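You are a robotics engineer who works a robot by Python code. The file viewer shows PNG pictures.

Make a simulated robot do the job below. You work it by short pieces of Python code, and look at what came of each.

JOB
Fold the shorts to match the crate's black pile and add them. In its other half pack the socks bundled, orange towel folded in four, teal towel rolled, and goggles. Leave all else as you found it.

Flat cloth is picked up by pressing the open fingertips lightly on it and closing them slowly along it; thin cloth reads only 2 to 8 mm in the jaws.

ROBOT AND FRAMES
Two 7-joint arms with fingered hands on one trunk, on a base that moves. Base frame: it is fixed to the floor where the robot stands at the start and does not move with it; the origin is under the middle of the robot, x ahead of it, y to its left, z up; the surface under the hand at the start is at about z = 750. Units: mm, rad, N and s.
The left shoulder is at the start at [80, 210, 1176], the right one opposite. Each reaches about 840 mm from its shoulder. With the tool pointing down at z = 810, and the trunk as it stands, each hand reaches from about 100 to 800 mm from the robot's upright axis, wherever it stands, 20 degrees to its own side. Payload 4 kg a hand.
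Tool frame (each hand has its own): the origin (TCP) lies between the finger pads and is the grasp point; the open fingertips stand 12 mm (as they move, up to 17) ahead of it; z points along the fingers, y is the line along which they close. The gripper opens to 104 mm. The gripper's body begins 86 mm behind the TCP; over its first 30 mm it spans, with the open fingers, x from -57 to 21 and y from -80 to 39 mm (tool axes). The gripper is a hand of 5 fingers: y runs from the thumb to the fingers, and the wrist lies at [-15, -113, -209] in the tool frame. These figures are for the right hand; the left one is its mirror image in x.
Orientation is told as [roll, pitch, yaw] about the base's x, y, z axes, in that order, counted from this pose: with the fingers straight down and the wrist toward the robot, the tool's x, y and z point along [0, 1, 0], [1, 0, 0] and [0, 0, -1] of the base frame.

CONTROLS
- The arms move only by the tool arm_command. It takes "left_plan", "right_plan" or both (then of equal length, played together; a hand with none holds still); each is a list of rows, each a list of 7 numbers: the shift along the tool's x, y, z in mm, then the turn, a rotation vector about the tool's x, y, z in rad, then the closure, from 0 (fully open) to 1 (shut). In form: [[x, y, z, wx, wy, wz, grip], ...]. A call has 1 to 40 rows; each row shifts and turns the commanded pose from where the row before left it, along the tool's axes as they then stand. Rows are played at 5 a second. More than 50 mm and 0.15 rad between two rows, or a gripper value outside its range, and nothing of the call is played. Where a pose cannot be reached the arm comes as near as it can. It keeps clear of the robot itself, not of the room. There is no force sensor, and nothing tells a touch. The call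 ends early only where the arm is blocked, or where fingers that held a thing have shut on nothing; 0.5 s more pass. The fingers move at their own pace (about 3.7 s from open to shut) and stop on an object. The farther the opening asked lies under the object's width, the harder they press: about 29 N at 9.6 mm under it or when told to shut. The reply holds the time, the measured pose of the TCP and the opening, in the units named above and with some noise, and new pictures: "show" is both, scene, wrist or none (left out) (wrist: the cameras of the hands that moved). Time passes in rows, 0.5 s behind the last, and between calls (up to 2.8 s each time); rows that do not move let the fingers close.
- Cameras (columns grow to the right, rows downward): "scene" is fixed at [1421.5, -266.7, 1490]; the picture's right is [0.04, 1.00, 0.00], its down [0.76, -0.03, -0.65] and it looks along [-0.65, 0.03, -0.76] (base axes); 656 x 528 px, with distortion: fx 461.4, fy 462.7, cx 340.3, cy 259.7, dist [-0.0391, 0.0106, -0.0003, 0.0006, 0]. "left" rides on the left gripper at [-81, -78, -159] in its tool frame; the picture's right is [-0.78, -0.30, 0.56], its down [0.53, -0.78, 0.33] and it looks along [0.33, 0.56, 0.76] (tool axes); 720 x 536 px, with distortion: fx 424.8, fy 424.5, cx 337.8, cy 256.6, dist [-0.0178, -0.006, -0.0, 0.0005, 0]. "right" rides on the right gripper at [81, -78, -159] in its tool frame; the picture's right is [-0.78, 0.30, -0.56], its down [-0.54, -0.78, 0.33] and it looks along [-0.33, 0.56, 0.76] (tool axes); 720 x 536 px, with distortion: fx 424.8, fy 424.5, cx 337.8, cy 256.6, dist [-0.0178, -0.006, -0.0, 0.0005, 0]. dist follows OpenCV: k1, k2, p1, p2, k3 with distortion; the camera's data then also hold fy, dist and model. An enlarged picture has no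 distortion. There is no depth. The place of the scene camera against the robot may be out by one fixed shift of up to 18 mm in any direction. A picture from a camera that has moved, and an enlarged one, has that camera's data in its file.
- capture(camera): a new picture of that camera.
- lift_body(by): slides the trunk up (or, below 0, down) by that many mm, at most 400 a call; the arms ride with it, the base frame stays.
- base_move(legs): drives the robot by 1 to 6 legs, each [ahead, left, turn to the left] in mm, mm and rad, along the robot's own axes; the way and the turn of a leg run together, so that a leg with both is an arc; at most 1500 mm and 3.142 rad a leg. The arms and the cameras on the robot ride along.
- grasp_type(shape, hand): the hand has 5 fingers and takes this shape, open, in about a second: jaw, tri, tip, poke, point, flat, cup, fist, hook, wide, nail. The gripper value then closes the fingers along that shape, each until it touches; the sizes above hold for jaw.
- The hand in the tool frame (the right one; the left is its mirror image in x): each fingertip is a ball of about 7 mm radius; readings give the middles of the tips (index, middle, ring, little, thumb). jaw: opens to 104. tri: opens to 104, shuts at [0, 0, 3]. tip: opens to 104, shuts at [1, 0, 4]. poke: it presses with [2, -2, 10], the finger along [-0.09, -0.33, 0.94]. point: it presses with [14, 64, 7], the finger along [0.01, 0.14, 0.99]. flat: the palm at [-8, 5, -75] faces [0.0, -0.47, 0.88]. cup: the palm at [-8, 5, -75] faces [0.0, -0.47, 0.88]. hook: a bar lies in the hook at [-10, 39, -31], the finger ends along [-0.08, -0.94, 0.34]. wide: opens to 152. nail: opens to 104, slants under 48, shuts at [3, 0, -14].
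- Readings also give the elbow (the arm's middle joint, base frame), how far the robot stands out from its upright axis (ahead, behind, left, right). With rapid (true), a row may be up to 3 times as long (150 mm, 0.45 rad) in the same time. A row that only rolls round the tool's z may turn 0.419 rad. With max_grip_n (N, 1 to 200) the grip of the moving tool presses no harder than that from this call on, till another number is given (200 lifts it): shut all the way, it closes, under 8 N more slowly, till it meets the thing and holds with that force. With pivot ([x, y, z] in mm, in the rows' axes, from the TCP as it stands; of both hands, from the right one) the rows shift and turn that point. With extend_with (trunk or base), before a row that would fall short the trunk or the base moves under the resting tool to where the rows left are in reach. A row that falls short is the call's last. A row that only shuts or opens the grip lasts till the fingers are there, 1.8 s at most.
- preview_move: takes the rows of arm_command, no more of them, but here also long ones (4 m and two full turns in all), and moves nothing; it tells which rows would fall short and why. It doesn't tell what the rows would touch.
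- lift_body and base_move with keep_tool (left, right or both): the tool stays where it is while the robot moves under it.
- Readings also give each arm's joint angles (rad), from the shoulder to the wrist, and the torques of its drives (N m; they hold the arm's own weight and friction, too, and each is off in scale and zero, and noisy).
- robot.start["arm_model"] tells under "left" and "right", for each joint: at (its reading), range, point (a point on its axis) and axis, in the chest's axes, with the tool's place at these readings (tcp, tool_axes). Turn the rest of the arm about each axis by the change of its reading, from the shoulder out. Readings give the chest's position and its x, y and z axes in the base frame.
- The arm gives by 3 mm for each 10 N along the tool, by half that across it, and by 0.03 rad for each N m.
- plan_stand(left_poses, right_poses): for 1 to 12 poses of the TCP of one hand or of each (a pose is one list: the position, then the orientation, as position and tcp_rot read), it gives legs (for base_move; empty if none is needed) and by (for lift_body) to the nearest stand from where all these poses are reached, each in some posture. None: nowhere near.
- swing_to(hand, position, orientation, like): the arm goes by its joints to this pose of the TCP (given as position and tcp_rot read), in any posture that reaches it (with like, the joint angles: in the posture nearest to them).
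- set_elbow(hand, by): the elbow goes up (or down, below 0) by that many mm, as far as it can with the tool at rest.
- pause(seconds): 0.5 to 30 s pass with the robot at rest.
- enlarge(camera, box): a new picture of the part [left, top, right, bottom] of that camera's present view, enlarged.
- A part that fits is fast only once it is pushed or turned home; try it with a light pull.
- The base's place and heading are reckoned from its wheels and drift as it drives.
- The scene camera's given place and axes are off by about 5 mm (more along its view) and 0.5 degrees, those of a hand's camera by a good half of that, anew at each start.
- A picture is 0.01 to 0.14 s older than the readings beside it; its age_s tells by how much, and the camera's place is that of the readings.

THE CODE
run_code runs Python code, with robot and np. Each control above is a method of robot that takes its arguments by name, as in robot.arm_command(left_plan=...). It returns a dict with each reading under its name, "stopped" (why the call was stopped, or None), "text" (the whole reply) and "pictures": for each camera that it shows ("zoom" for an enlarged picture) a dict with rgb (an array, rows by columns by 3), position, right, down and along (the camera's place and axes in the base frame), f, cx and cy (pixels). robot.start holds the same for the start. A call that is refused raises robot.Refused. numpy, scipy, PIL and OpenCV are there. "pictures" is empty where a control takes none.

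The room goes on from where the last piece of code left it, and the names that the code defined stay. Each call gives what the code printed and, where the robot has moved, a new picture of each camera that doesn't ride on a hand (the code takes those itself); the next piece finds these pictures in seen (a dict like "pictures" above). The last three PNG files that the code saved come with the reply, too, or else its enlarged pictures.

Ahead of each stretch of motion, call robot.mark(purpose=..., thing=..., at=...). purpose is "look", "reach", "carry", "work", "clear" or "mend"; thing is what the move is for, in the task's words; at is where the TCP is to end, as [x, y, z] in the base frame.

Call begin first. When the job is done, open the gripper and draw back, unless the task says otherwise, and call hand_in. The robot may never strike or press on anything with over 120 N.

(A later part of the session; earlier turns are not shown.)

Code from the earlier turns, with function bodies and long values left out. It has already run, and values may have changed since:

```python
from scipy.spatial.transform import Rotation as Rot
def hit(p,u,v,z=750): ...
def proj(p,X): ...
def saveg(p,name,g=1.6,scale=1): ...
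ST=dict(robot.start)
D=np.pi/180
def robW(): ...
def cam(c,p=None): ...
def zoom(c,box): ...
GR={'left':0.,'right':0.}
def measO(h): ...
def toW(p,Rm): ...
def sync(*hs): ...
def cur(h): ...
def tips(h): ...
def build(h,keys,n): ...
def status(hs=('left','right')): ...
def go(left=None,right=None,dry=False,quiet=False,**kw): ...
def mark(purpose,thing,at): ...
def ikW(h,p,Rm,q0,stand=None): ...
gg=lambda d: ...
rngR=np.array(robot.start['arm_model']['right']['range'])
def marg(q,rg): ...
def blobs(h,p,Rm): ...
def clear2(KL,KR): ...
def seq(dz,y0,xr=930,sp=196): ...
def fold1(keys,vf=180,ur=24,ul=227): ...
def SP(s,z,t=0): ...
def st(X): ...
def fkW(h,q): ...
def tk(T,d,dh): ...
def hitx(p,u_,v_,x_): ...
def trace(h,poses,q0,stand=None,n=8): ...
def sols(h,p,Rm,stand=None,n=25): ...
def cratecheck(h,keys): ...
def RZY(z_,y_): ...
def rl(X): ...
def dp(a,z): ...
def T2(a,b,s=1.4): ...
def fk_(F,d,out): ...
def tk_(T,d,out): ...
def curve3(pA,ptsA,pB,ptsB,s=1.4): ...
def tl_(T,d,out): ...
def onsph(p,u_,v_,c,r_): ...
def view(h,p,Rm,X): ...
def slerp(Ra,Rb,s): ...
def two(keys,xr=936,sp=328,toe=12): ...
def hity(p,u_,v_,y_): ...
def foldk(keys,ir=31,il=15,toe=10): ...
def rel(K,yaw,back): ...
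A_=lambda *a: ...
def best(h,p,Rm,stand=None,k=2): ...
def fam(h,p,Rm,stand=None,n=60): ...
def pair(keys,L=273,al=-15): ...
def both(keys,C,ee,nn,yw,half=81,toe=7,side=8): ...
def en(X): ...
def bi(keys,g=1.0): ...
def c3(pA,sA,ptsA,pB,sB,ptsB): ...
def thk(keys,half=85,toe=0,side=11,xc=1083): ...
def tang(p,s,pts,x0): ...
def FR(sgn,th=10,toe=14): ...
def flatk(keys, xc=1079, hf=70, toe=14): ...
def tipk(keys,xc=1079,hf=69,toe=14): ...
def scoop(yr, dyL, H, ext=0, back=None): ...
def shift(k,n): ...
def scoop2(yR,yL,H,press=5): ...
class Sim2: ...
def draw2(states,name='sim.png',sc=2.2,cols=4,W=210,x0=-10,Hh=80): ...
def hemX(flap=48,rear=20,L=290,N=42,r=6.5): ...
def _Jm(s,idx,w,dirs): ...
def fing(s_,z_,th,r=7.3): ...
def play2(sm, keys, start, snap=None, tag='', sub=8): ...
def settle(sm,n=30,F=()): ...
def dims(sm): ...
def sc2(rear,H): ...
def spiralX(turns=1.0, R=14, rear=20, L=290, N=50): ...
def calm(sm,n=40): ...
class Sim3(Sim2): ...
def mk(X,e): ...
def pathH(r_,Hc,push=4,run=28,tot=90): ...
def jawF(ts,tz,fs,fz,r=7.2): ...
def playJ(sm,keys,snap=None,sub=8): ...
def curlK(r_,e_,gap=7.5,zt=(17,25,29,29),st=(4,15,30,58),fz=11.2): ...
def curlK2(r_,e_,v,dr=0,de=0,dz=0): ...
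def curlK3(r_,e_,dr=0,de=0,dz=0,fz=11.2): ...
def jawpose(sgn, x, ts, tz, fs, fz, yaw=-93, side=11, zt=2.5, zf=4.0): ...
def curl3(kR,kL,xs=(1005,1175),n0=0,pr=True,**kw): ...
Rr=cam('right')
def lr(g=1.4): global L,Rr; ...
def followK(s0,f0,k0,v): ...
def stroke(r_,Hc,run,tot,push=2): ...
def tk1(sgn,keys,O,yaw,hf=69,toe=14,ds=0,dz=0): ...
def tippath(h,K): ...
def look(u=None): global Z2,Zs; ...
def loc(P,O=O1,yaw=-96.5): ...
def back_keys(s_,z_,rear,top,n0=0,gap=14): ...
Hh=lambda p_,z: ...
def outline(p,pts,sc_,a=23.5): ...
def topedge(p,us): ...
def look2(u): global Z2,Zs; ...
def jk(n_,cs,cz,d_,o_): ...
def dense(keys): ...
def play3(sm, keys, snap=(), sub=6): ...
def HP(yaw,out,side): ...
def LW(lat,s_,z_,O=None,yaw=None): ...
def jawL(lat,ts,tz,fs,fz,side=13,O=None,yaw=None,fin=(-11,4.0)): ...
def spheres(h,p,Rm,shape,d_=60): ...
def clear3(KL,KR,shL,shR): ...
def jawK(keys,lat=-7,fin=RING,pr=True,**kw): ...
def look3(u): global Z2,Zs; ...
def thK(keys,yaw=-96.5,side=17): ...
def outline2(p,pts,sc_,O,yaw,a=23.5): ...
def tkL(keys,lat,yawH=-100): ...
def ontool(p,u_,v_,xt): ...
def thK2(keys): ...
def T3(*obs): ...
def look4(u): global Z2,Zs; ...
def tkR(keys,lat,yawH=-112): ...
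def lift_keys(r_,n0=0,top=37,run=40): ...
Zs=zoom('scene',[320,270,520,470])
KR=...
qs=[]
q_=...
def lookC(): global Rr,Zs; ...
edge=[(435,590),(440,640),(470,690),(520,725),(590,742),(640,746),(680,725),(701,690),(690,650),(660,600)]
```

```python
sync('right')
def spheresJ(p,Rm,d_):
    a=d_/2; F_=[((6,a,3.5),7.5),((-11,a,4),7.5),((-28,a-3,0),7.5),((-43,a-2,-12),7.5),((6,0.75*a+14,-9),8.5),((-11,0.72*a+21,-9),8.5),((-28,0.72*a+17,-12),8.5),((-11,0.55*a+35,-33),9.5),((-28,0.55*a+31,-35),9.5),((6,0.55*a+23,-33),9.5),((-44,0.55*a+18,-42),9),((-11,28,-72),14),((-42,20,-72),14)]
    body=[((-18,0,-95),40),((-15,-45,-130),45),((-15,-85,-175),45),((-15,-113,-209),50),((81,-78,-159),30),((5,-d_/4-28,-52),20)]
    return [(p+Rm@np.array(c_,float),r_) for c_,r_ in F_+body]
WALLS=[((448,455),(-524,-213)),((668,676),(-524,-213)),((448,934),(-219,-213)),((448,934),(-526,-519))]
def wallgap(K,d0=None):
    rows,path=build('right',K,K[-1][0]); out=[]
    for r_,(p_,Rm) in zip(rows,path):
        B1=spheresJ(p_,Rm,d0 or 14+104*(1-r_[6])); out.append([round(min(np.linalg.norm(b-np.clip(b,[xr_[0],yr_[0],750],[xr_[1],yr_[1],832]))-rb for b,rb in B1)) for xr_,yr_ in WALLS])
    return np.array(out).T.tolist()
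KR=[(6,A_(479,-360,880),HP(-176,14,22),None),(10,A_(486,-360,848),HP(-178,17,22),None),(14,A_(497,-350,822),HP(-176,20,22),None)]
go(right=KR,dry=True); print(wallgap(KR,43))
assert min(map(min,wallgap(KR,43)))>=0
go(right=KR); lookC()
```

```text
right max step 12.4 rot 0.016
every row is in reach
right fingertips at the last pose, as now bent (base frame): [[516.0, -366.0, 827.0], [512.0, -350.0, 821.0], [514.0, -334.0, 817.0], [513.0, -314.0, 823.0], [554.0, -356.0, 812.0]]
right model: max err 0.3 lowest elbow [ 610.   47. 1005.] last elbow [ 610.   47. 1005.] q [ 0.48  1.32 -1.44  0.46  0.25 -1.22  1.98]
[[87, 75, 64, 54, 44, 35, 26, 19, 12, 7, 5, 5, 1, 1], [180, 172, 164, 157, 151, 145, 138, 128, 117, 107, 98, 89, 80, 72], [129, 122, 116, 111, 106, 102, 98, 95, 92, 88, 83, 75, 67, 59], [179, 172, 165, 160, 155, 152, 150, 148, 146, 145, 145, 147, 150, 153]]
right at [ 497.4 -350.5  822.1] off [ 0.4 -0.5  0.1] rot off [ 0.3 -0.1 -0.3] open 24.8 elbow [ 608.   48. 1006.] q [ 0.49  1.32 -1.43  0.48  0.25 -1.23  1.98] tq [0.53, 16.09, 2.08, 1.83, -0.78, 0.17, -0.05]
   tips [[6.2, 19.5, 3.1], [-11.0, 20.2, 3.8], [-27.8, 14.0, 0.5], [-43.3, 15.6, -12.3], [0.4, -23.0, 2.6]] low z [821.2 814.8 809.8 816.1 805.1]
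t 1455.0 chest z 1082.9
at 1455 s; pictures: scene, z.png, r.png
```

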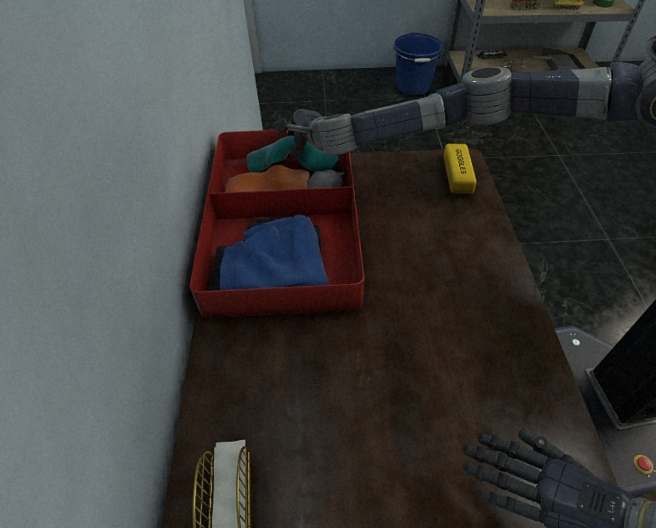

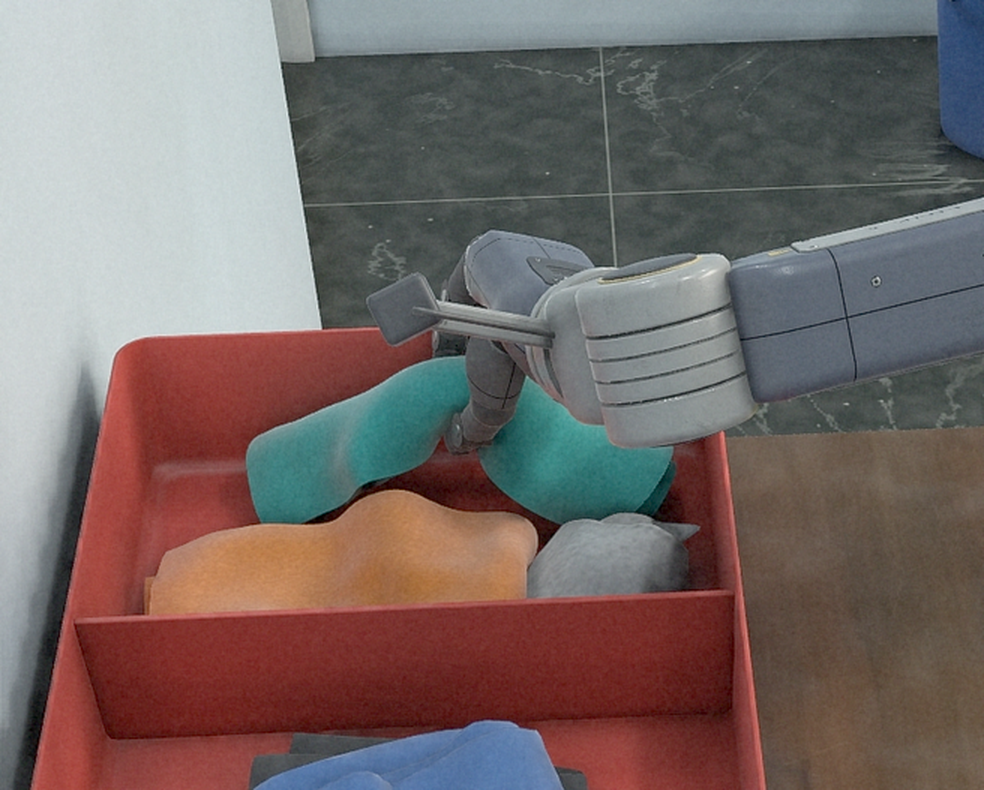

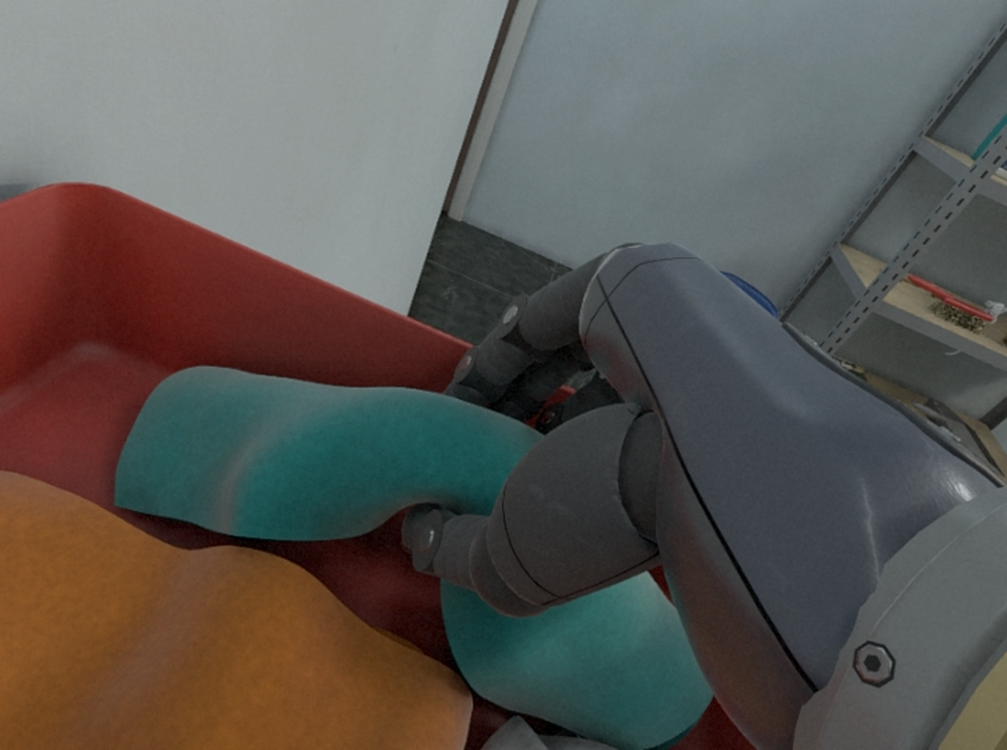

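```python
KR=[(4,A_(502,-352,800),HP(-174,22,22),None),(9,A_(503,-354,778),HP(-172,22,22),None)]
go(right=KR,dry=True); print(wallgap(KR,43))
assert min(map(min,wallgap(KR,43)))>=0
go(right=KR); lookC()
```

```text
right max step 6.1 rot 0.012
every row is in reach
right fingertips at the last pose, as now bent (base frame): [[523.0, -371.0, 784.0], [518.0, -356.0, 778.0], [520.0, -339.0, 774.0], [516.0, -320.0, 779.0], [560.0, -358.0, 767.0]]
right model: max err 0.2 lowest elbow [620.  50. 985.] last elbow [620.  50. 985.] q [ 0.46  1.24 -1.48  0.4   0.19 -1.1   2.04]
[[2, 3, 4, 3, 2, 2, 2, 2, 2], [64, 57, 51, 45, 40, 36, 33, 30, 27], [53, 48, 44, 40, 36, 33, 31, 28, 25], [153, 152, 151, 151, 150, 149, 149, 148, 148]]
right at [ 504.1 -353.9  778.2] off [1.1 0.1 0.2] rot off [ 0.1 -0.2 -0.5] open 24.6 elbow [615.  49. 987.] q [ 0.47  1.25 -1.51  0.43  0.22 -1.13  2.05] tq [0.37, 15.46, 1.22, 1.27, -0.76, -0.13, 0.01]
   tips [[6.2, 19.5, 3.1], [-11.0, 20.2, 3.8], [-27.8, 14.0, 0.5], [-43.3, 15.6, -12.3], [0.4, -23.0, 2.6]] low z [777.9 771.6 766.4 772.6 760.5]
t 1457.7 chest z 1082.5
at 1458 s; pictures: scene, z.png, r.png
```

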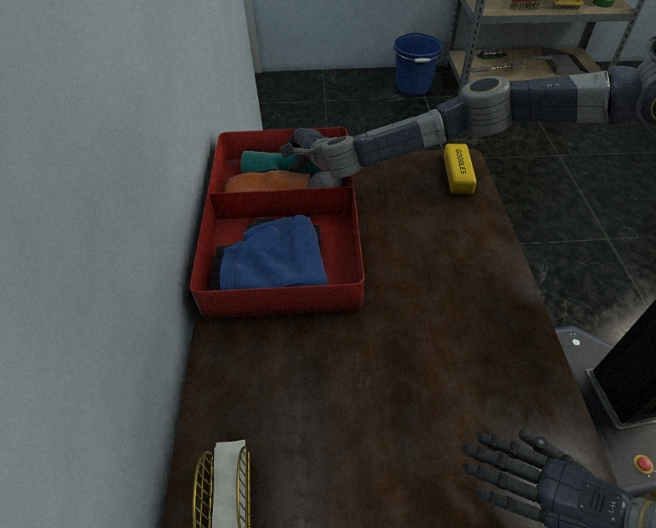

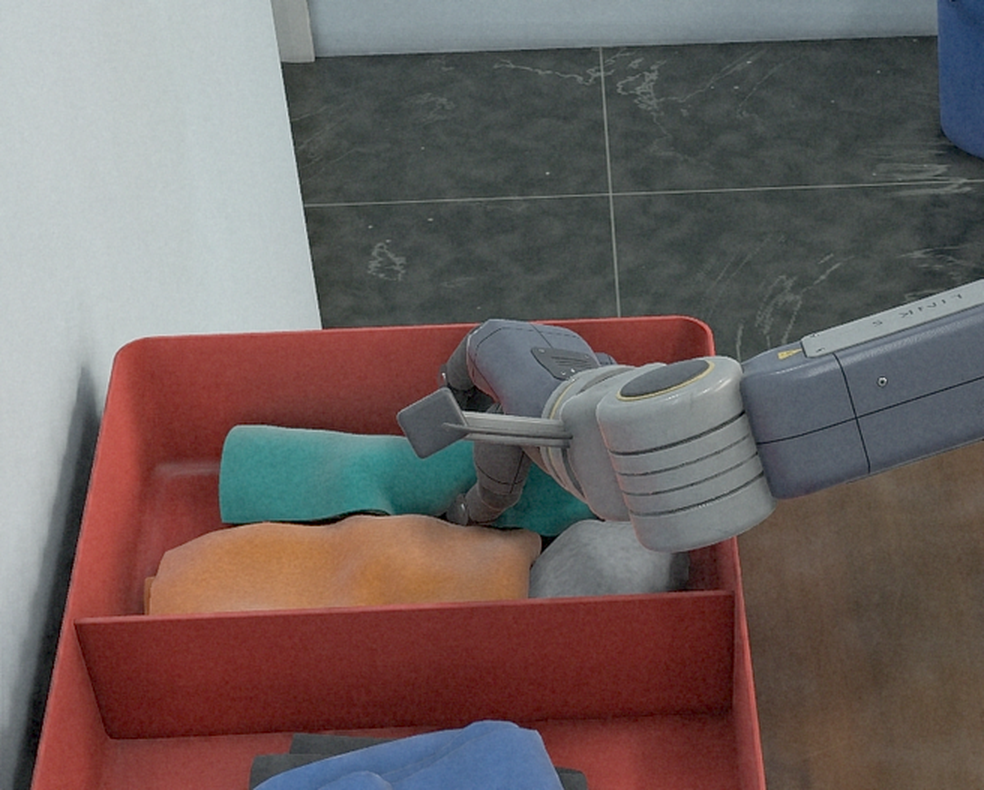

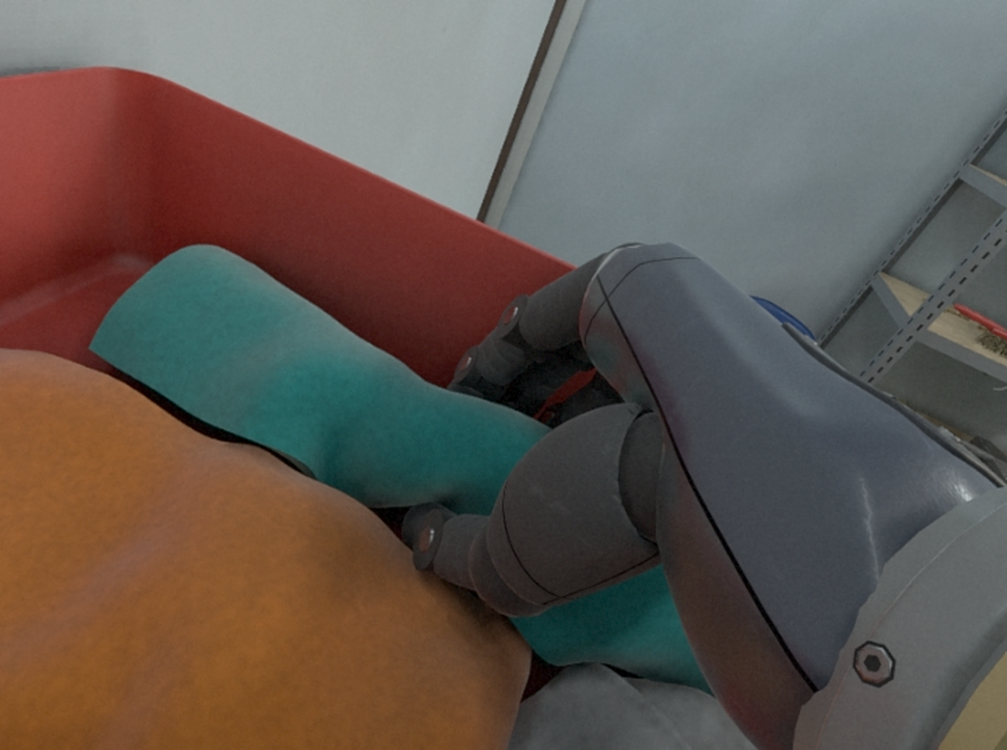

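```python
status()
```

```text
left at [1268.5   -9.5  811. ] off [ 0.5  0.5 -1. ] rot off [ 0.1 -0.1 -0.2] open 0.0 elbow [1441.  367. 1138.] q [ 1.4   1.72 -2.09  1.75 -0.36  0.4   1.8 ] tq [0.59, 9.36, 5.23, 0.27, 0.36, -0.16, -0.02]
   tips [[-12.6, 95.6, -25.1], [11.1, 106.3, -19.9], [33.3, 97.7, -24.1], [55.5, 75.1, -36.5], [-40.3, 55.0, -46.7]] low z [853.9 850.4 851.  855.8 865.6]
right at [ 504.1 -353.9  778.2] off [1.1 0.1 0.2] rot off [ 0.1 -0.2 -0.5] open 24.6 elbow [615.  49. 987.] q [ 0.47  1.25 -1.51  0.43  0.22 -1.13  2.05] tq [0.37, 15.46, 1.22, 1.27, -0.76, -0.13, 0.01]
   tips [[6.2, 19.5, 3.1], [-11.0, 20.2, 3.8], [-27.8, 14.0, 0.5], [-43.3, 15.6, -12.3], [0.4, -23.0, 2.6]] low z [777.9 771.6 766.4 772.6 760.5]
t 1457.7 chest z 1082.5
at 1458 s; pictures: none, as the robot has not moved
```

```python
lookC()
p,Rm=cur('right'); print(p, GR['right'], tips('right').round())
K=[(3,A_(507,-354,782),HP(-172,22,22),gg(58)),(5,A_(509,-354,792),HP(-172,20,22),gg(64)),(9,A_(515,-352,850),HP(-172,18,22),gg(80))]
print(wallgap(K))
go(right=K,dry=True)
```

```text
[ 503. -354.  778.] 0.6923076923076923 [[ 487. -363.  785.]
 [ 481. -348.  779.]
 [ 484. -331.  773.]
 [ 482. -312.  780.]
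 [ 525. -353.  768.]]
[[2, 2, 2, 2, 1, 3, 4, 10, 19], [26, 27, 28, 34, 42, 51, 64, 81, 87], [26, 27, 28, 31, 36, 43, 53, 66, 83], [147, 147, 147, 147, 146, 146, 146, 147, 150]]
right max step 19.6 rot 0.017
every row is in reach
right fingertips at the last pose, as now bent (base frame): [[534.0, -369.0, 854.0], [529.0, -353.0, 848.0], [532.0, -336.0, 844.0], [528.0, -317.0, 850.0], [572.0, -356.0, 840.0]]
right model: max err 0.2 lowest elbow [619.  49. 987.] last elbow [ 592.   53. 1018.] q [ 0.55  1.36 -1.44  0.62  0.31 -1.26  1.92]
at 1458 s; pictures: scene, z.png, r.png
```

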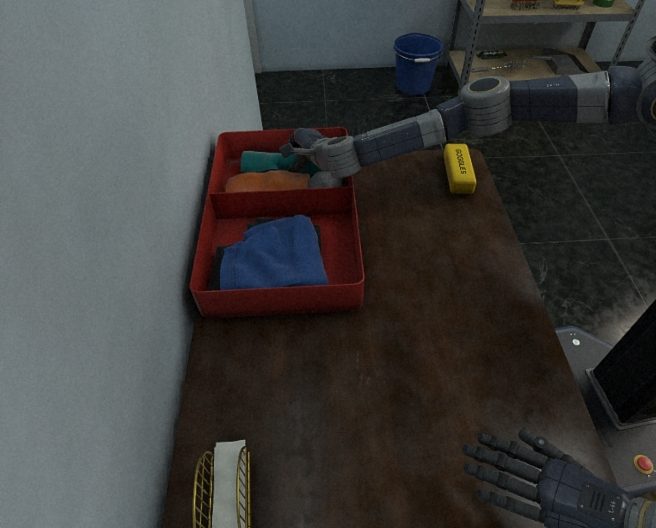

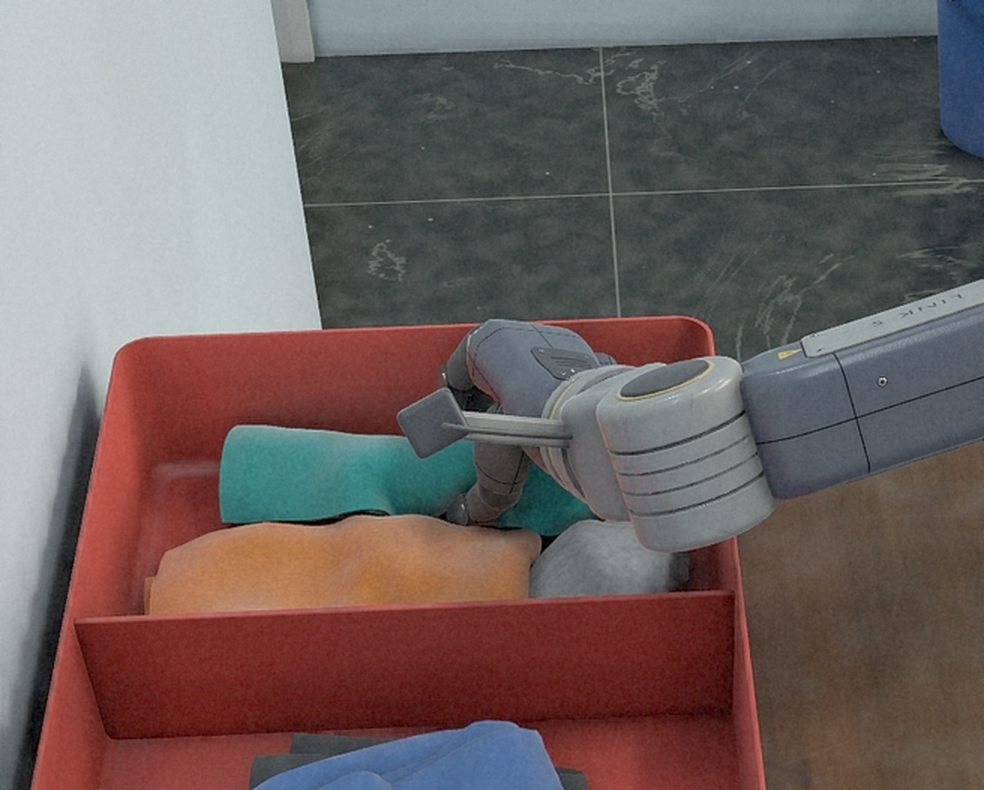

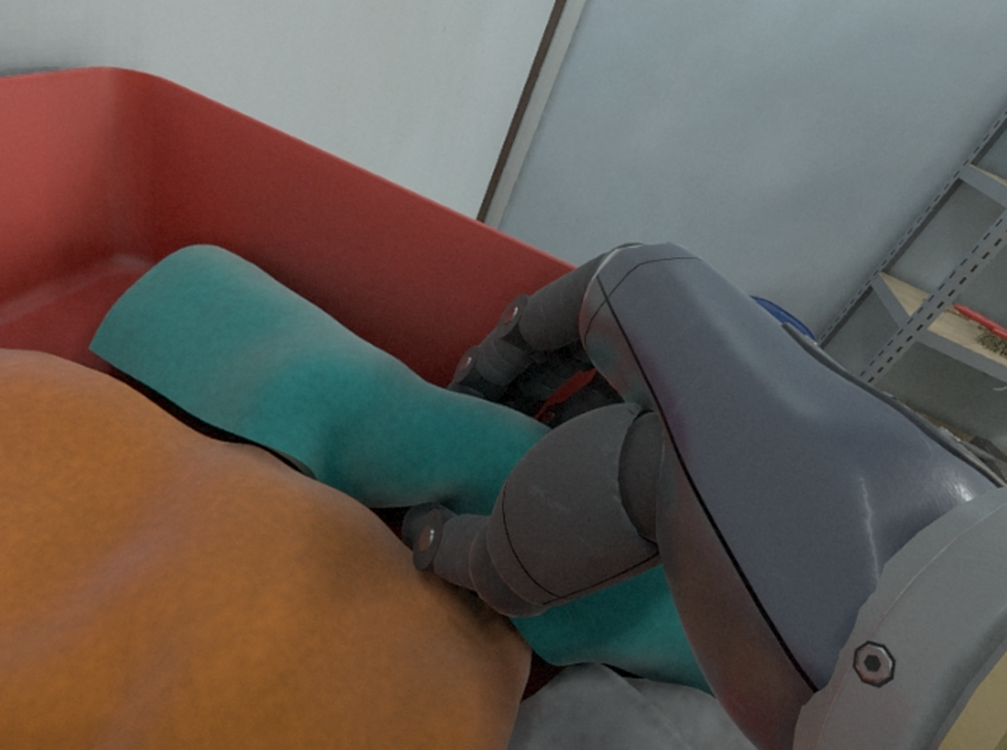

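```python
K=[(3,A_(507,-354,782),HP(-172,22,22),gg(58)),(6,A_(509.5,-354,796),HP(-172,21,22),gg(68))]
print(wallgap(K))
mark('clear','teal towel',K[-1][1])
go(right=K,max_grip_n=200); print(tips('right').round())
lookC()
```

```text
[[2, 2, 2, 2, 2, 2], [26, 27, 28, 31, 36, 42], [26, 27, 28, 30, 33, 38], [147, 147, 147, 147, 146, 146]]
right at [ 510.3 -354.1  795.9] off [ 0.8 -0.1 -0.1] rot off [ 0.  -0.  -0.5] open 52.2 elbow [608.  51. 994.] q [ 0.49  1.28 -1.49  0.5   0.23 -1.18  2.02] tq [0.47, 16.24, 2.06, 1.2, -0.77, 0.02, -0.02]
   tips [[6.0, 34.0, 3.9], [-11.9, 34.0, 3.7], [-26.4, 35.2, 1.0], [-41.8, 36.4, -11.6], [0.0, -35.2, 2.0]] low z [799.8 793.7 791.4 797.3 774.6]
t 1459.3 chest z 1082.5
[[ 479. -365.  807.]
 [ 475. -349.  801.]
 [ 471. -335.  798.]
 [ 469. -316.  804.]
 [ 542. -351.  782.]]
at 1459 s; pictures: scene, z.png, r.png
```

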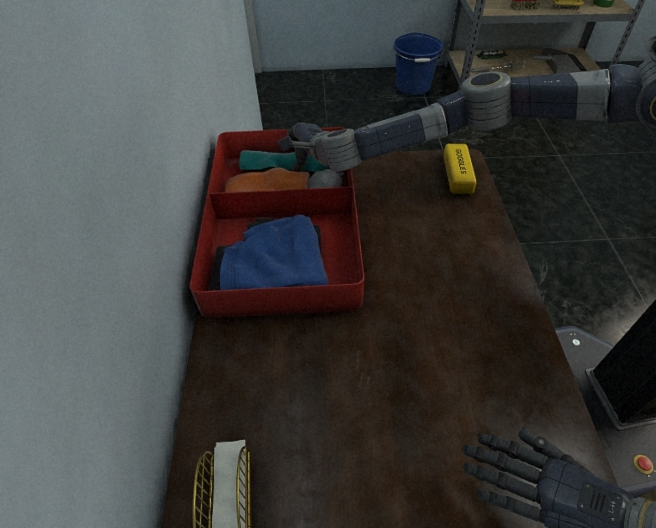

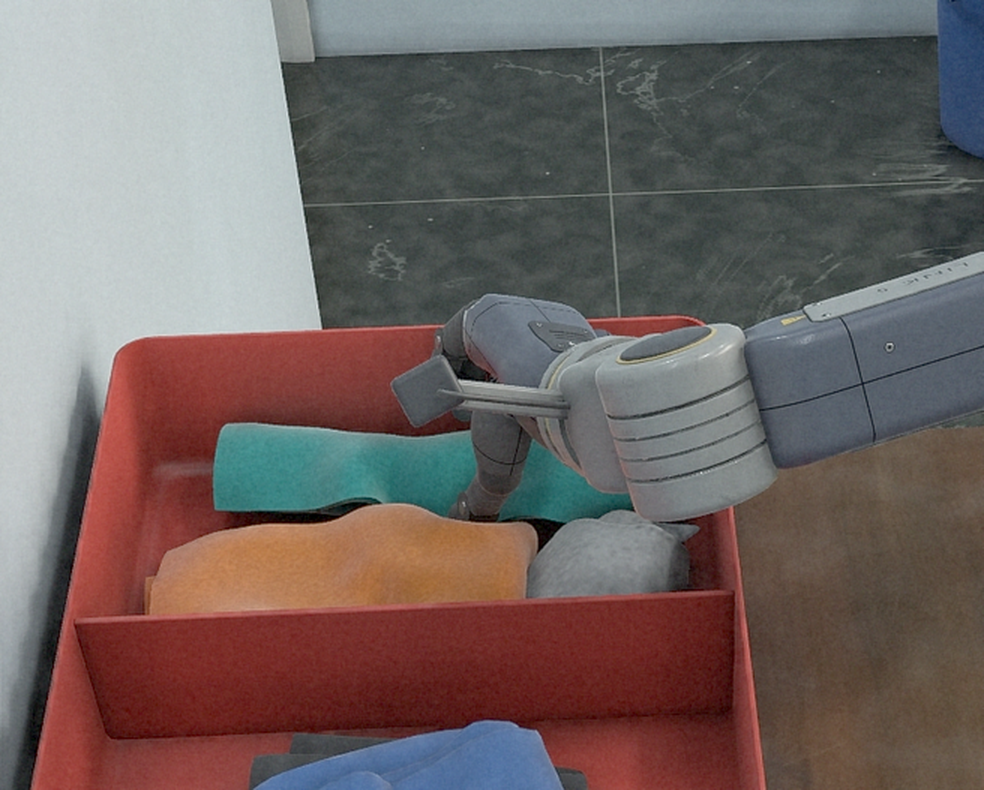

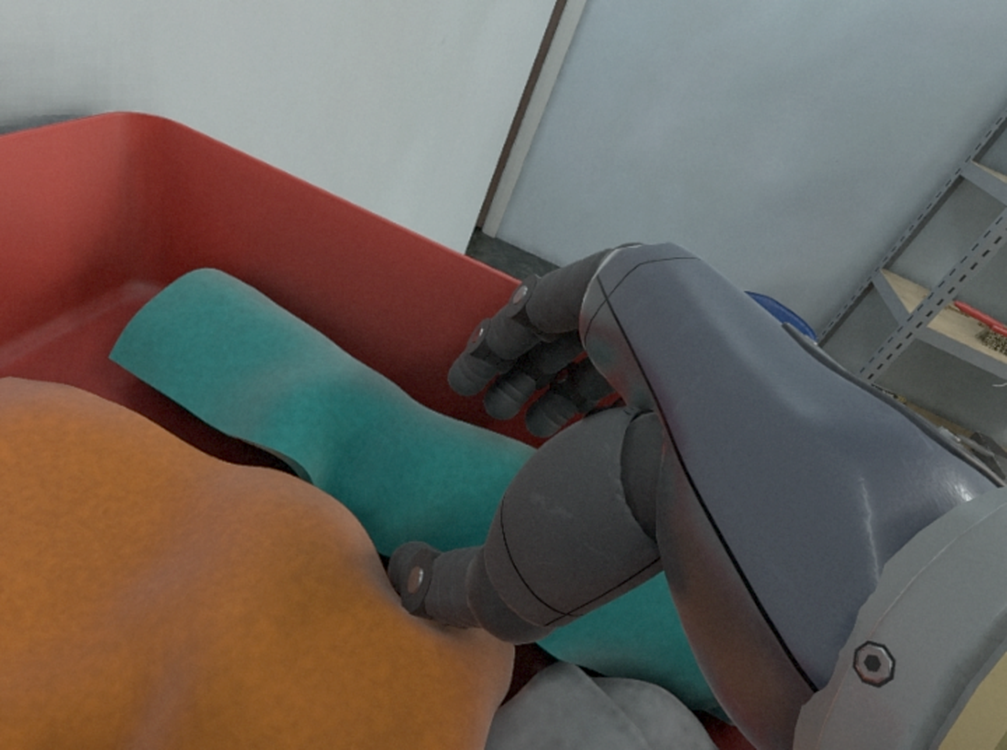

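```python
K=[(2,A_(509,-354,816),HP(-172,20,22),gg(68)),(6,A_(517,-345,885),HP(-168,18,22),gg(84))]
print(wallgap(K))
mark('clear','teal towel',K[-1][1])
go(right=K); print(tips('right').round())
lookC()
```

```text
[[3, 3, 7, 14, 30, 50], [52, 64, 79, 89, 96, 107], [44, 53, 64, 77, 92, 102], [146, 146, 146, 149, 155, 164]]
right at [ 518.2 -345.1  885.4] off [ 1.2 -0.1  0.4] rot off [ 0.1  0.  -0.4] open 70.0 elbow [ 563.   66. 1029.] q [ 0.65  1.4  -1.42  0.8   0.34 -1.32  1.85] tq [0.22, 15.28, 3.79, 1.39, -0.84, 0.39, 0.03]
   tips [[6.1, 42.1, 3.7], [-11.3, 42.0, 4.3], [-27.6, 41.8, 0.6], [-40.9, 43.7, -13.3], [-0.1, -42.8, 2.9]] low z [890.3 883.6 881.  889.1 862.6]
t 1461.1 chest z 1082.4
[[ 480. -360.  897.]
 [ 475. -345.  891.]
 [ 471. -329.  888.]
 [ 468. -312.  896.]
 [ 557. -338.  870.]]
at 1461 s; pictures: scene, z.png, r.png
```

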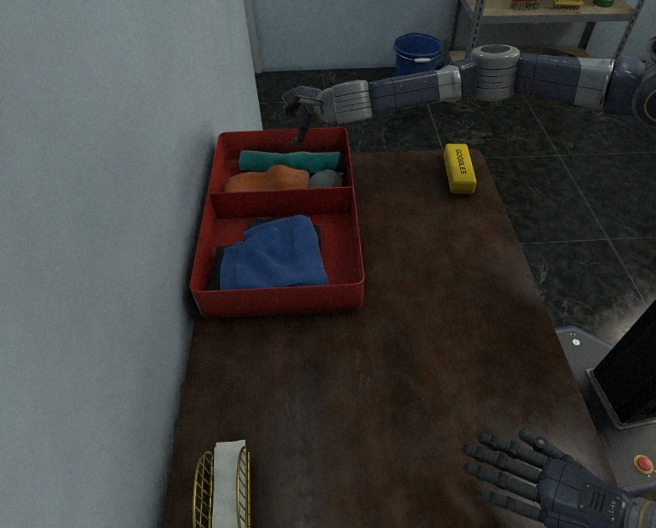

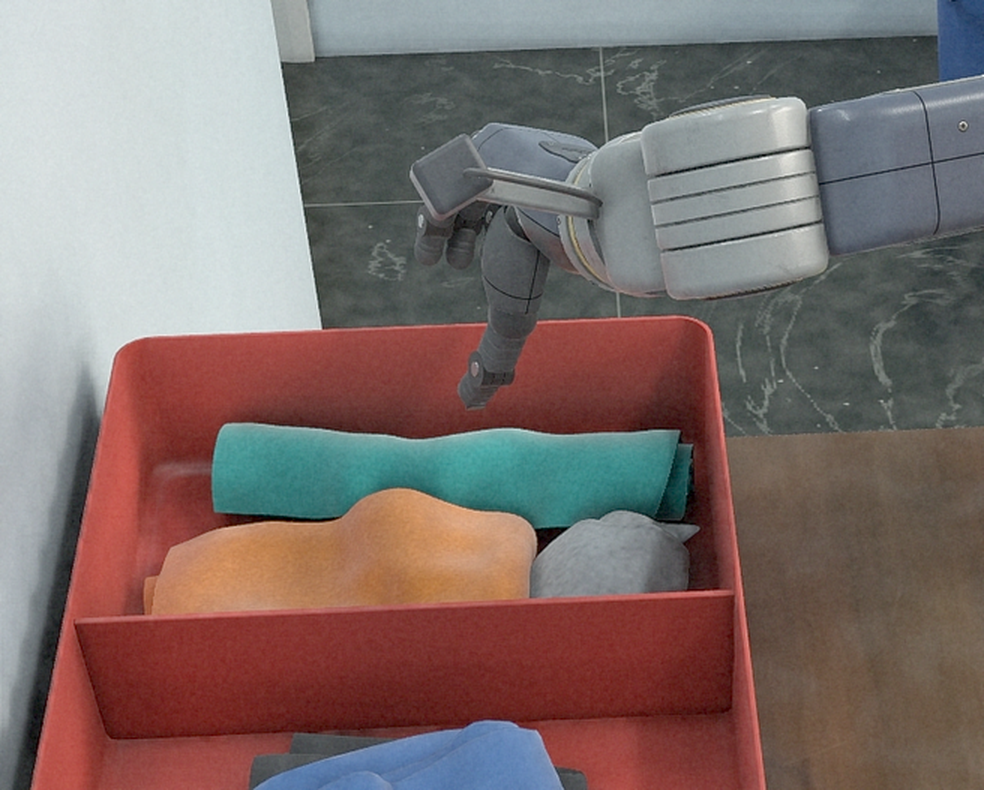

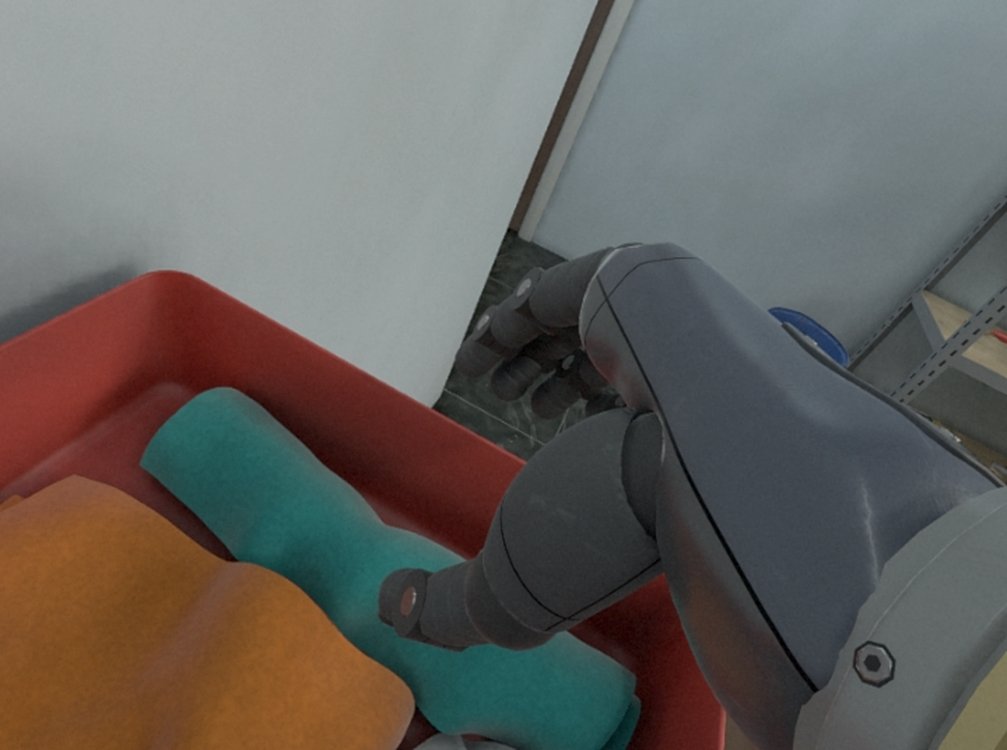

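```python
Z1=zoom('scene',[215,135,355,215]); saveg(Z1,'z1.png',1.5,1.5)
Z2=zoom('scene',[420,130,500,205]); saveg(Z2,'z2.png',1.3,1.2)
print(Z1['rgb'].shape,Z2['rgb'].shape)
```

```text
(527, 656, 3) (527, 656, 3)
at 1461 s; pictures: z1.png, z2.png
```

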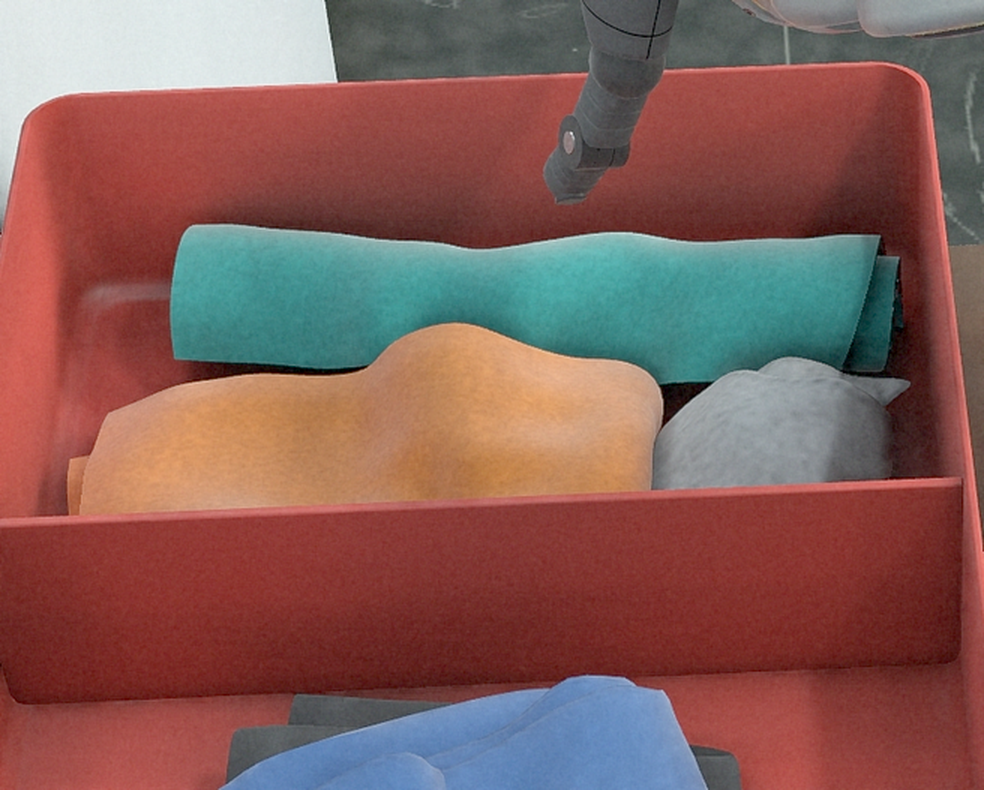

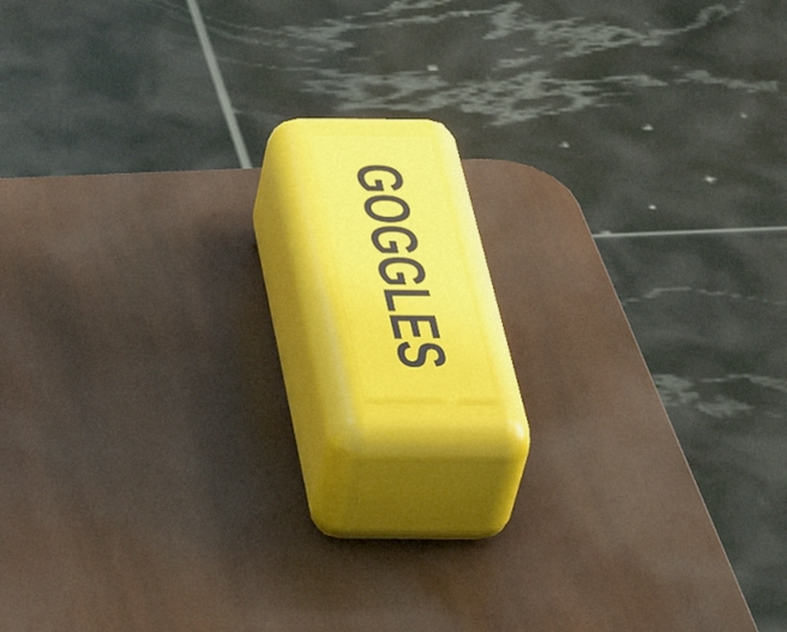

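```python
import cv2
from scipy.optimize import least_squares
from scipy.spatial import ConvexHull
def ymask(p):
    im=p['rgb'].astype(float); m=((im[...,0]+im[...,1])/2-im[...,2]>45)&(im[...,1]>0.72*im[...,0])&(im[...,1]>55)
    m=cv2.morphologyEx(m.astype(np.uint8),cv2.MORPH_OPEN,np.ones((3,3),np.uint8))
    cs,_=cv2.findContours(m,cv2.RETR_EXTERNAL,cv2.CHAIN_APPROX_NONE); c=max(cs,key=cv2.contourArea)[:,0,:].astype(float); return c
sph_=np.array([[np.cos(a)*np.cos(b),np.sin(a)*np.cos(b),np.sin(b)] for a in np.linspace(0,2*np.pi,36,endpoint=False) for b in np.linspace(-np.pi/2,np.pi/2,19)])
def gbox(x):
    cx,cy,yw,L,Wd,H,r=x
    c=np.array([[sx*(L/2-r),sy*(Wd/2-r),H/2+sz*(H/2-r)] for sx in(-1,1) for sy in(-1,1) for sz in(-1,1)])
    P=(c[:,None,:]+r*sph_[None]).reshape(-1,3)
    return P@Rot.from_euler('z',yw*D).as_matrix().T+[cx,cy,750]
dirs_=np.array([[np.cos(a),np.sin(a)] for a in np.linspace(0,2*np.pi,120,endpoint=False)])
cG=ymask(Z2); supG=(cG@dirs_.T).max(0)
f_=lambda x:(proj(Z2,gbox(x))@dirs_.T).max(0)-supG
s=least_squares(f_,[536,48,0,155,60,45,10],diff_step=1e-3,x_scale=[1,1,1,1,1,1,1]); print(s.x.round(1),np.abs(s.fun).max().round(1))
print('crest',T3((Z1,1.5,455,323),(Rr,1.4,245,565)))
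for z in (785,795,805): print(z,hit(Z1,455/1.5,323/1.5,z).round(),hit(Z1,360/1.5,370/1.5,z).round(),hit(Z1,640/1.5,365/1.5,z).round())
print('far corner',T3((Z1,1.5,107,413),(Rr,1.4,75,476)),'near corner',T3((Z1,1.5,655,375),(Rr,1.4,412,695)))
print('roll far top',T3((Z1,1.5,195,225),(Rr,1.4,215,388)),'skirt far',T3((Z1,1.5,176,358),(Rr,1.4,141,462)))
```

```text
[537.1  53.1  -4.  150.3  56.1  38.7   7.8] 2.4
crest (array([ 552., -388.,  812.]), array([11., 11.]))
785 [ 523. -381.  785.] [ 547. -412.  785.] [ 549. -318.  785.]
795 [ 536. -380.  795.] [ 559. -410.  795.] [ 561. -317.  795.]
805 [ 549. -378.  805.] [ 572. -408.  805.] [ 574. -317.  805.]
far corner (array([ 535., -504.,  762.]), array([1.3, 1.3])) near corner (array([ 536., -317.,  769.]), array([3.3, 3.3]))
roll far top (array([ 480., -473.,  799.]), array([2.3, 2.3])) skirt far (array([ 518., -481.,  771.]), array([2.5, 2.5]))
at 1461 s; pictures: none, as the robot has not moved
```

```python
qn=np.array(ST['right_joint angles']); print(robW())
sh=np.array([730,308,1066.])
for out in (0,10,20):
  for side in (22,30,36):
    for yy in (-385,-400):
        Rm=HP(-180,out,side); p=A_(577,yy,795); w=p+Rm@[-15,-113,-209]
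        q,e,E=ikW('right',p,Rm,qn)
        print(out,side,yy,'dist %.0f'%np.linalg.norm(w-sh),'err %.1f'%e,q.round(2),E.round())
for out in (0,10):
  for side in (22,30):
    K=[(4,A_(520,-230,890),HP(-155,14,24),gg(95)),(14,A_(535,45,870),HP(-96,out,side),gg(105)),(19,A_(537,53,775),HP(-94,out,side),gg(100))]
    print('--',out,side); go(right=K,dry=True)
```

```text
(np.float64(927.7101757818153), np.float64(413.80199658404086), np.float64(-82.83009326698101), np.float64(1082.4))
0 22 -385 dist 608 err 24.3 [ 0.4   1.35 -1.38  0.4   0.56 -1.17  2.01] [ 631.   36. 1014.]
0 22 -400 dist 623 err 49.2 [ 0.52  1.37 -1.57  0.6   0.65 -1.14  2.14] [ 599.   48. 1023.]
0 30 -385 dist 585 err 0.1 [ 0.31  1.34 -1.27  0.24  0.44 -1.08  2.06] [ 658.   29. 1008.]
0 30 -400 dist 600 err 9.8 [ 0.3   1.34 -1.29  0.2   0.47 -1.03  2.06] [ 661.   28. 1010.]
0 36 -385 dist 570 err 0.2 [ 0.41  1.28 -1.3   0.44  0.36 -1.08  2.21] [630.  43. 993.]
0 36 -400 dist 585 err 0.2 [ 0.31  1.32 -1.28  0.23  0.39 -0.99  2.17] [ 659.   31. 1002.]
10 22 -385 dist 610 err 26.2 [ 0.36  1.33 -1.47  0.4   0.45 -1.2   2.09] [ 643.   33. 1010.]
10 22 -400 dist 625 err 51.0 [ 0.48  1.36 -1.65  0.6   0.54 -1.18  2.19] [ 610.   43. 1022.]
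10 30 -385 dist 588 err 0.0 [ 0.23  1.32 -1.35  0.16  0.33 -1.08  2.14] [ 681.   25. 1004.]
10 30 -400 dist 603 err 22.2 [ 0.37  1.3  -1.47  0.4   0.37 -1.11  2.21] [ 642.   35. 1003.]
10 36 -385 dist 574 err 0.0 [ 0.35  1.27 -1.39  0.39  0.24 -1.11  2.29] [648.  37. 990.]
10 36 -400 dist 588 err 0.1 [ 0.22  1.3  -1.37  0.15  0.28 -0.99  2.25] [682.  27. 999.]
20 22 -385 dist 616 err 30.4 [ 0.32  1.31 -1.56  0.4   0.35 -1.24  2.15] [ 653.   31. 1005.]
20 22 -400 dist 630 err 55.0 [ 0.44  1.34 -1.73  0.61  0.45 -1.23  2.23] [ 620.   39. 1019.]
20 30 -385 dist 594 err 2.3 [ 0.14  1.29 -1.44  0.07  0.23 -1.08  2.2 ] [707.  24. 997.]
20 30 -400 dist 609 err 26.8 [ 0.33  1.28 -1.56  0.4   0.27 -1.15  2.27] [651.  34. 998.]
20 36 -385 dist 580 err 0.0 [ 0.26  1.25 -1.47  0.29  0.14 -1.12  2.34] [672.  33. 986.]
20 36 -400 dist 595 err 3.3 [ 0.15  1.27 -1.45  0.07  0.17 -1.    2.32] [703.  26. 991.]
-- 0 22
right max step 35.7 rot 0.105
every row is in reach
right fingertips at the last pose, as now bent (base frame): [[568.0, 5.0, 774.0], [553.0, 6.0, 768.0], [536.0, 6.0, 764.0], [517.0, 5.0, 772.0], [566.0, 90.0, 773.0]]
right model: max err 0.2 lowest elbow [642. 336. 796.] last elbow [642. 336. 796.] q [ 1.83  0.35 -0.72  1.84  0.98 -1.77 -0.41]
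-- 0 30
right max step 35.7 rot 0.107
every row is in reach
right fingertips at the last pose, as now bent (base frame): [[568.0, 5.0, 775.0], [554.0, 6.0, 767.0], [537.0, 6.0, 761.0], [518.0, 5.0, 766.0], [566.0, 90.0, 773.0]]
right model: max err 0.2 lowest elbow [632. 338. 800.] last elbow [632. 338. 800.] q [ 1.84  0.39 -0.71  1.73  1.1  -1.79 -0.38]
-- 10 22
right max step 35.7 rot 0.103
every row is in reach
right fingertips at the last pose, as now bent (base frame): [[568.0, 6.0, 782.0], [552.0, 5.0, 775.0], [535.0, 5.0, 772.0], [517.0, 5.0, 780.0], [566.0, 89.0, 766.0]]
right model: max err 0.3 lowest elbow [681. 328. 787.] last elbow [681. 328. 787.] q [ 1.83  0.23 -0.57  1.85  1.03 -1.74 -0.61]
-- 10 30
right max step 35.7 rot 0.106
every row is in reach
right fingertips at the last pose, as now bent (base frame): [[568.0, 6.0, 782.0], [553.0, 5.0, 774.0], [537.0, 5.0, 768.0], [518.0, 4.0, 773.0], [566.0, 89.0, 766.0]]
right model: max err 0.2 lowest elbow [665. 330. 790.] last elbow [665. 330. 790.] q [ 1.83  0.28 -0.57  1.74  1.14 -1.77 -0.56]
at 1461 s; pictures: scene
```

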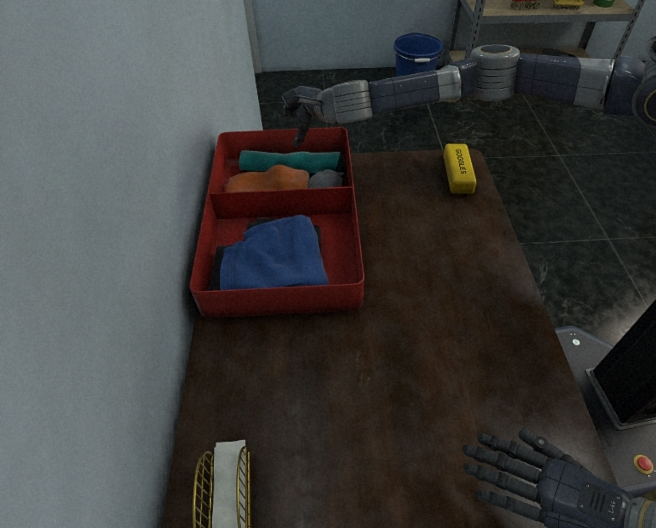

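```python
print(np.round(rngR,2).tolist())
for side in (20,30):
    fam('right',(537,53,776),HP(-94,0,side))
print('trace')
q=trace('right',[cur('right'),(A_(510,-230,890),HP(-155,14,24)),(A_(510,-80,885),HP(-120,6,27)),(A_(525,40,865),HP(-96,0,30)),(A_(537,53,776),HP(-94,0,30))],qn)
```

```text
[[-1.87, 1.87], [-1.15, 2.16], [-2.57, 2.57], [0.03, 2.57], [-2.86, 2.86], [-2.01, 2.01], [-3.0, 3.0]]
right (537, 53, 776) 18
    m 0.10 [ 1.26  0.27 -0.05  1.86 -2.36  1.91  2.6 ] [673. 285. 789.]
    m 0.04 [ 1.83  1.93 -2.42  1.86  0.15  0.3   1.83] [ 458.  360. 1202.]
right (537, 53, 776) 18
    m 0.05 [ 1.28  0.32 -0.01  1.73 -2.25  1.96  2.65] [661. 280. 792.]
    m 0.04 [ 1.82  1.87 -2.45  1.73  0.21  0.51  1.83] [ 452.  360. 1185.]
trace
   [ 510. -230.  890.] err 0.0 [ 1.19  1.31 -1.45  1.52  0.4  -1.3   1.74] elbow [ 468.  188. 1004.]
   [510. -80. 885.] err 0.0 [ 1.81  1.01 -1.22  1.83  1.1  -1.13  0.59] elbow [483. 358. 918.]
   [525.  40. 865.] err 0.0 [ 1.83  0.69 -0.76  1.78  1.33 -1.77 -0.07] elbow [555. 348. 842.]
   [537.  53. 776.] err 0.0 [ 1.83  0.39 -0.7   1.73  1.1  -1.79 -0.38] elbow [632. 337. 800.]
at 1461 s; pictures: none, as the robot has not moved
```

```python
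x_,y_,hd_,zc_=robW()
for dz in (0,60,110):
    st=(x_,y_,hd_,zc_+dz); print('== trunk +',dz)
    q0_,_,_=ikW('right',cur('right')[0]+[0,0,dz],cur('right')[1],qn,st)
    for side in (24,):
        q=trace('right',[(cur('right')[0]+[0,0,dz],cur('right')[1]),(A_(510,-230,890),HP(-155,14,24)),(A_(510,-80,885),HP(-120,6,24)),(A_(520,40,865),HP(-96,0,side)),(A_(527,53,776),HP(-94,0,side))],q0_,st)
for side,ex in ((28,0),(28,25),(36,10)):
    K=[(4,A_(510,-230,890),HP(-155,14,24),gg(95)),(9,A_(510,-80,885),HP(-120,6,27),None),(13,A_(525,40+ex,865),HP(-96,0,side),gg(105)),(16,A_(535,53+ex,777),HP(-94,0,side),gg(100)),
       (19,A_(530,40,880),HP(-96,0,side),None),(24,A_(530,-110,900),HP(-130,0,side),None),(30,A_(575,-350,890),HP(-178,0,side),None),(34,A_(577,-380,797),HP(-180,0,side),None)]
    print('--',side,ex); go(right=K,dry=True)
```

```text
== trunk + 0
   [ 510. -230.  890.] err 0.0 [ 1.19  1.31 -1.45  1.52  0.4  -1.3   1.74] elbow [ 468.  188. 1004.]
   [510. -80. 885.] err 0.0 [ 1.83  1.15 -1.34  1.84  1.12 -1.05  0.69] elbow [463. 366. 956.]
   [520.  40. 865.] err 0.0 [ 1.84  0.71 -0.79  1.83  1.27 -1.76 -0.08] elbow [550. 350. 845.]
   [527.  53. 776.] err 0.0 [ 1.84  0.4  -0.72  1.78  1.03 -1.77 -0.41] elbow [630. 338. 801.]
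== trunk + 60
   [ 510. -230.  890.] err 0.0 [ 1.2   1.21 -1.55  1.47  0.28 -1.21  1.82] elbow [ 474.  194. 1038.]
   [510. -80. 885.] err 0.1 [ 1.79  1.62 -1.94  1.8   1.12 -0.4   1.09] elbow [ 434.  359. 1164.]
   [520.  40. 865.] err 50.2 [ 1.84  1.92 -2.26  1.76  2.83 -0.45 -0.75] elbow [ 461.  365. 1266.]
   [527.  53. 776.] err 49.5 [ 1.84  1.66 -2.38  1.66  2.83 -0.38 -0.99] elbow [ 438.  366. 1190.]
== trunk + 110
   [ 510. -230.  890.] err 0.0 [ 1.19  1.14 -1.62  1.4   0.19 -1.12  1.89] elbow [ 482.  197. 1068.]
   [510. -80. 885.] err 0.2 [ 1.77  1.51 -2.03  1.74  0.9  -0.34  1.21] elbow [ 432.  351. 1182.]
   [520.  40. 865.] err 0.3 [ 1.73  1.87 -2.53  1.72  0.42  0.4   1.64] elbow [ 449.  332. 1298.]
   [527.  53. 776.] err 0.2 [ 1.78  1.56 -2.53  1.56  0.2   0.35  1.61] elbow [ 432.  347. 1206.]
-- 28 0
right max step 50.5 rot 0.140
every row is in reach
right fingertips at the last pose, as now bent (base frame): [[573.0, -393.0, 796.0], [573.0, -378.0, 788.0], [573.0, -361.0, 783.0], [570.0, -343.0, 789.0], [658.0, -385.0, 795.0]]
right model: max err 0.2 lowest elbow [631. 337. 800.] last elbow [673.  31. 989.] q [ 0.28  1.3  -0.78  0.24  0.01 -1.12  1.96]
-- 28 25
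right max step 50.5 rot 0.140
every row is in reach
right fingertips at the last pose, as now bent (base frame): [[573.0, -393.0, 796.0], [573.0, -378.0, 788.0], [573.0, -361.0, 783.0], [570.0, -342.0, 789.0], [658.0, -385.0, 795.0]]
right model: max err 0.2 lowest elbow [648. 333. 795.] last elbow [675.  32. 987.] q [ 0.27  1.29 -0.73  0.24 -0.04 -1.12  1.96]
-- 36 10
right max step 50.5 rot 0.140
every row is in reach
right fingertips at the last pose, as now bent (base frame): [[573.0, -393.0, 797.0], [573.0, -379.0, 787.0], [573.0, -364.0, 780.0], [570.0, -344.0, 783.0], [658.0, -385.0, 795.0]]
right model: max err 0.3 lowest elbow [630. 335. 800.] last elbow [652.  53. 950.] q [ 0.37  1.16 -0.75  0.5  -0.11 -1.12  2.08]
at 1461 s; pictures: scene
```

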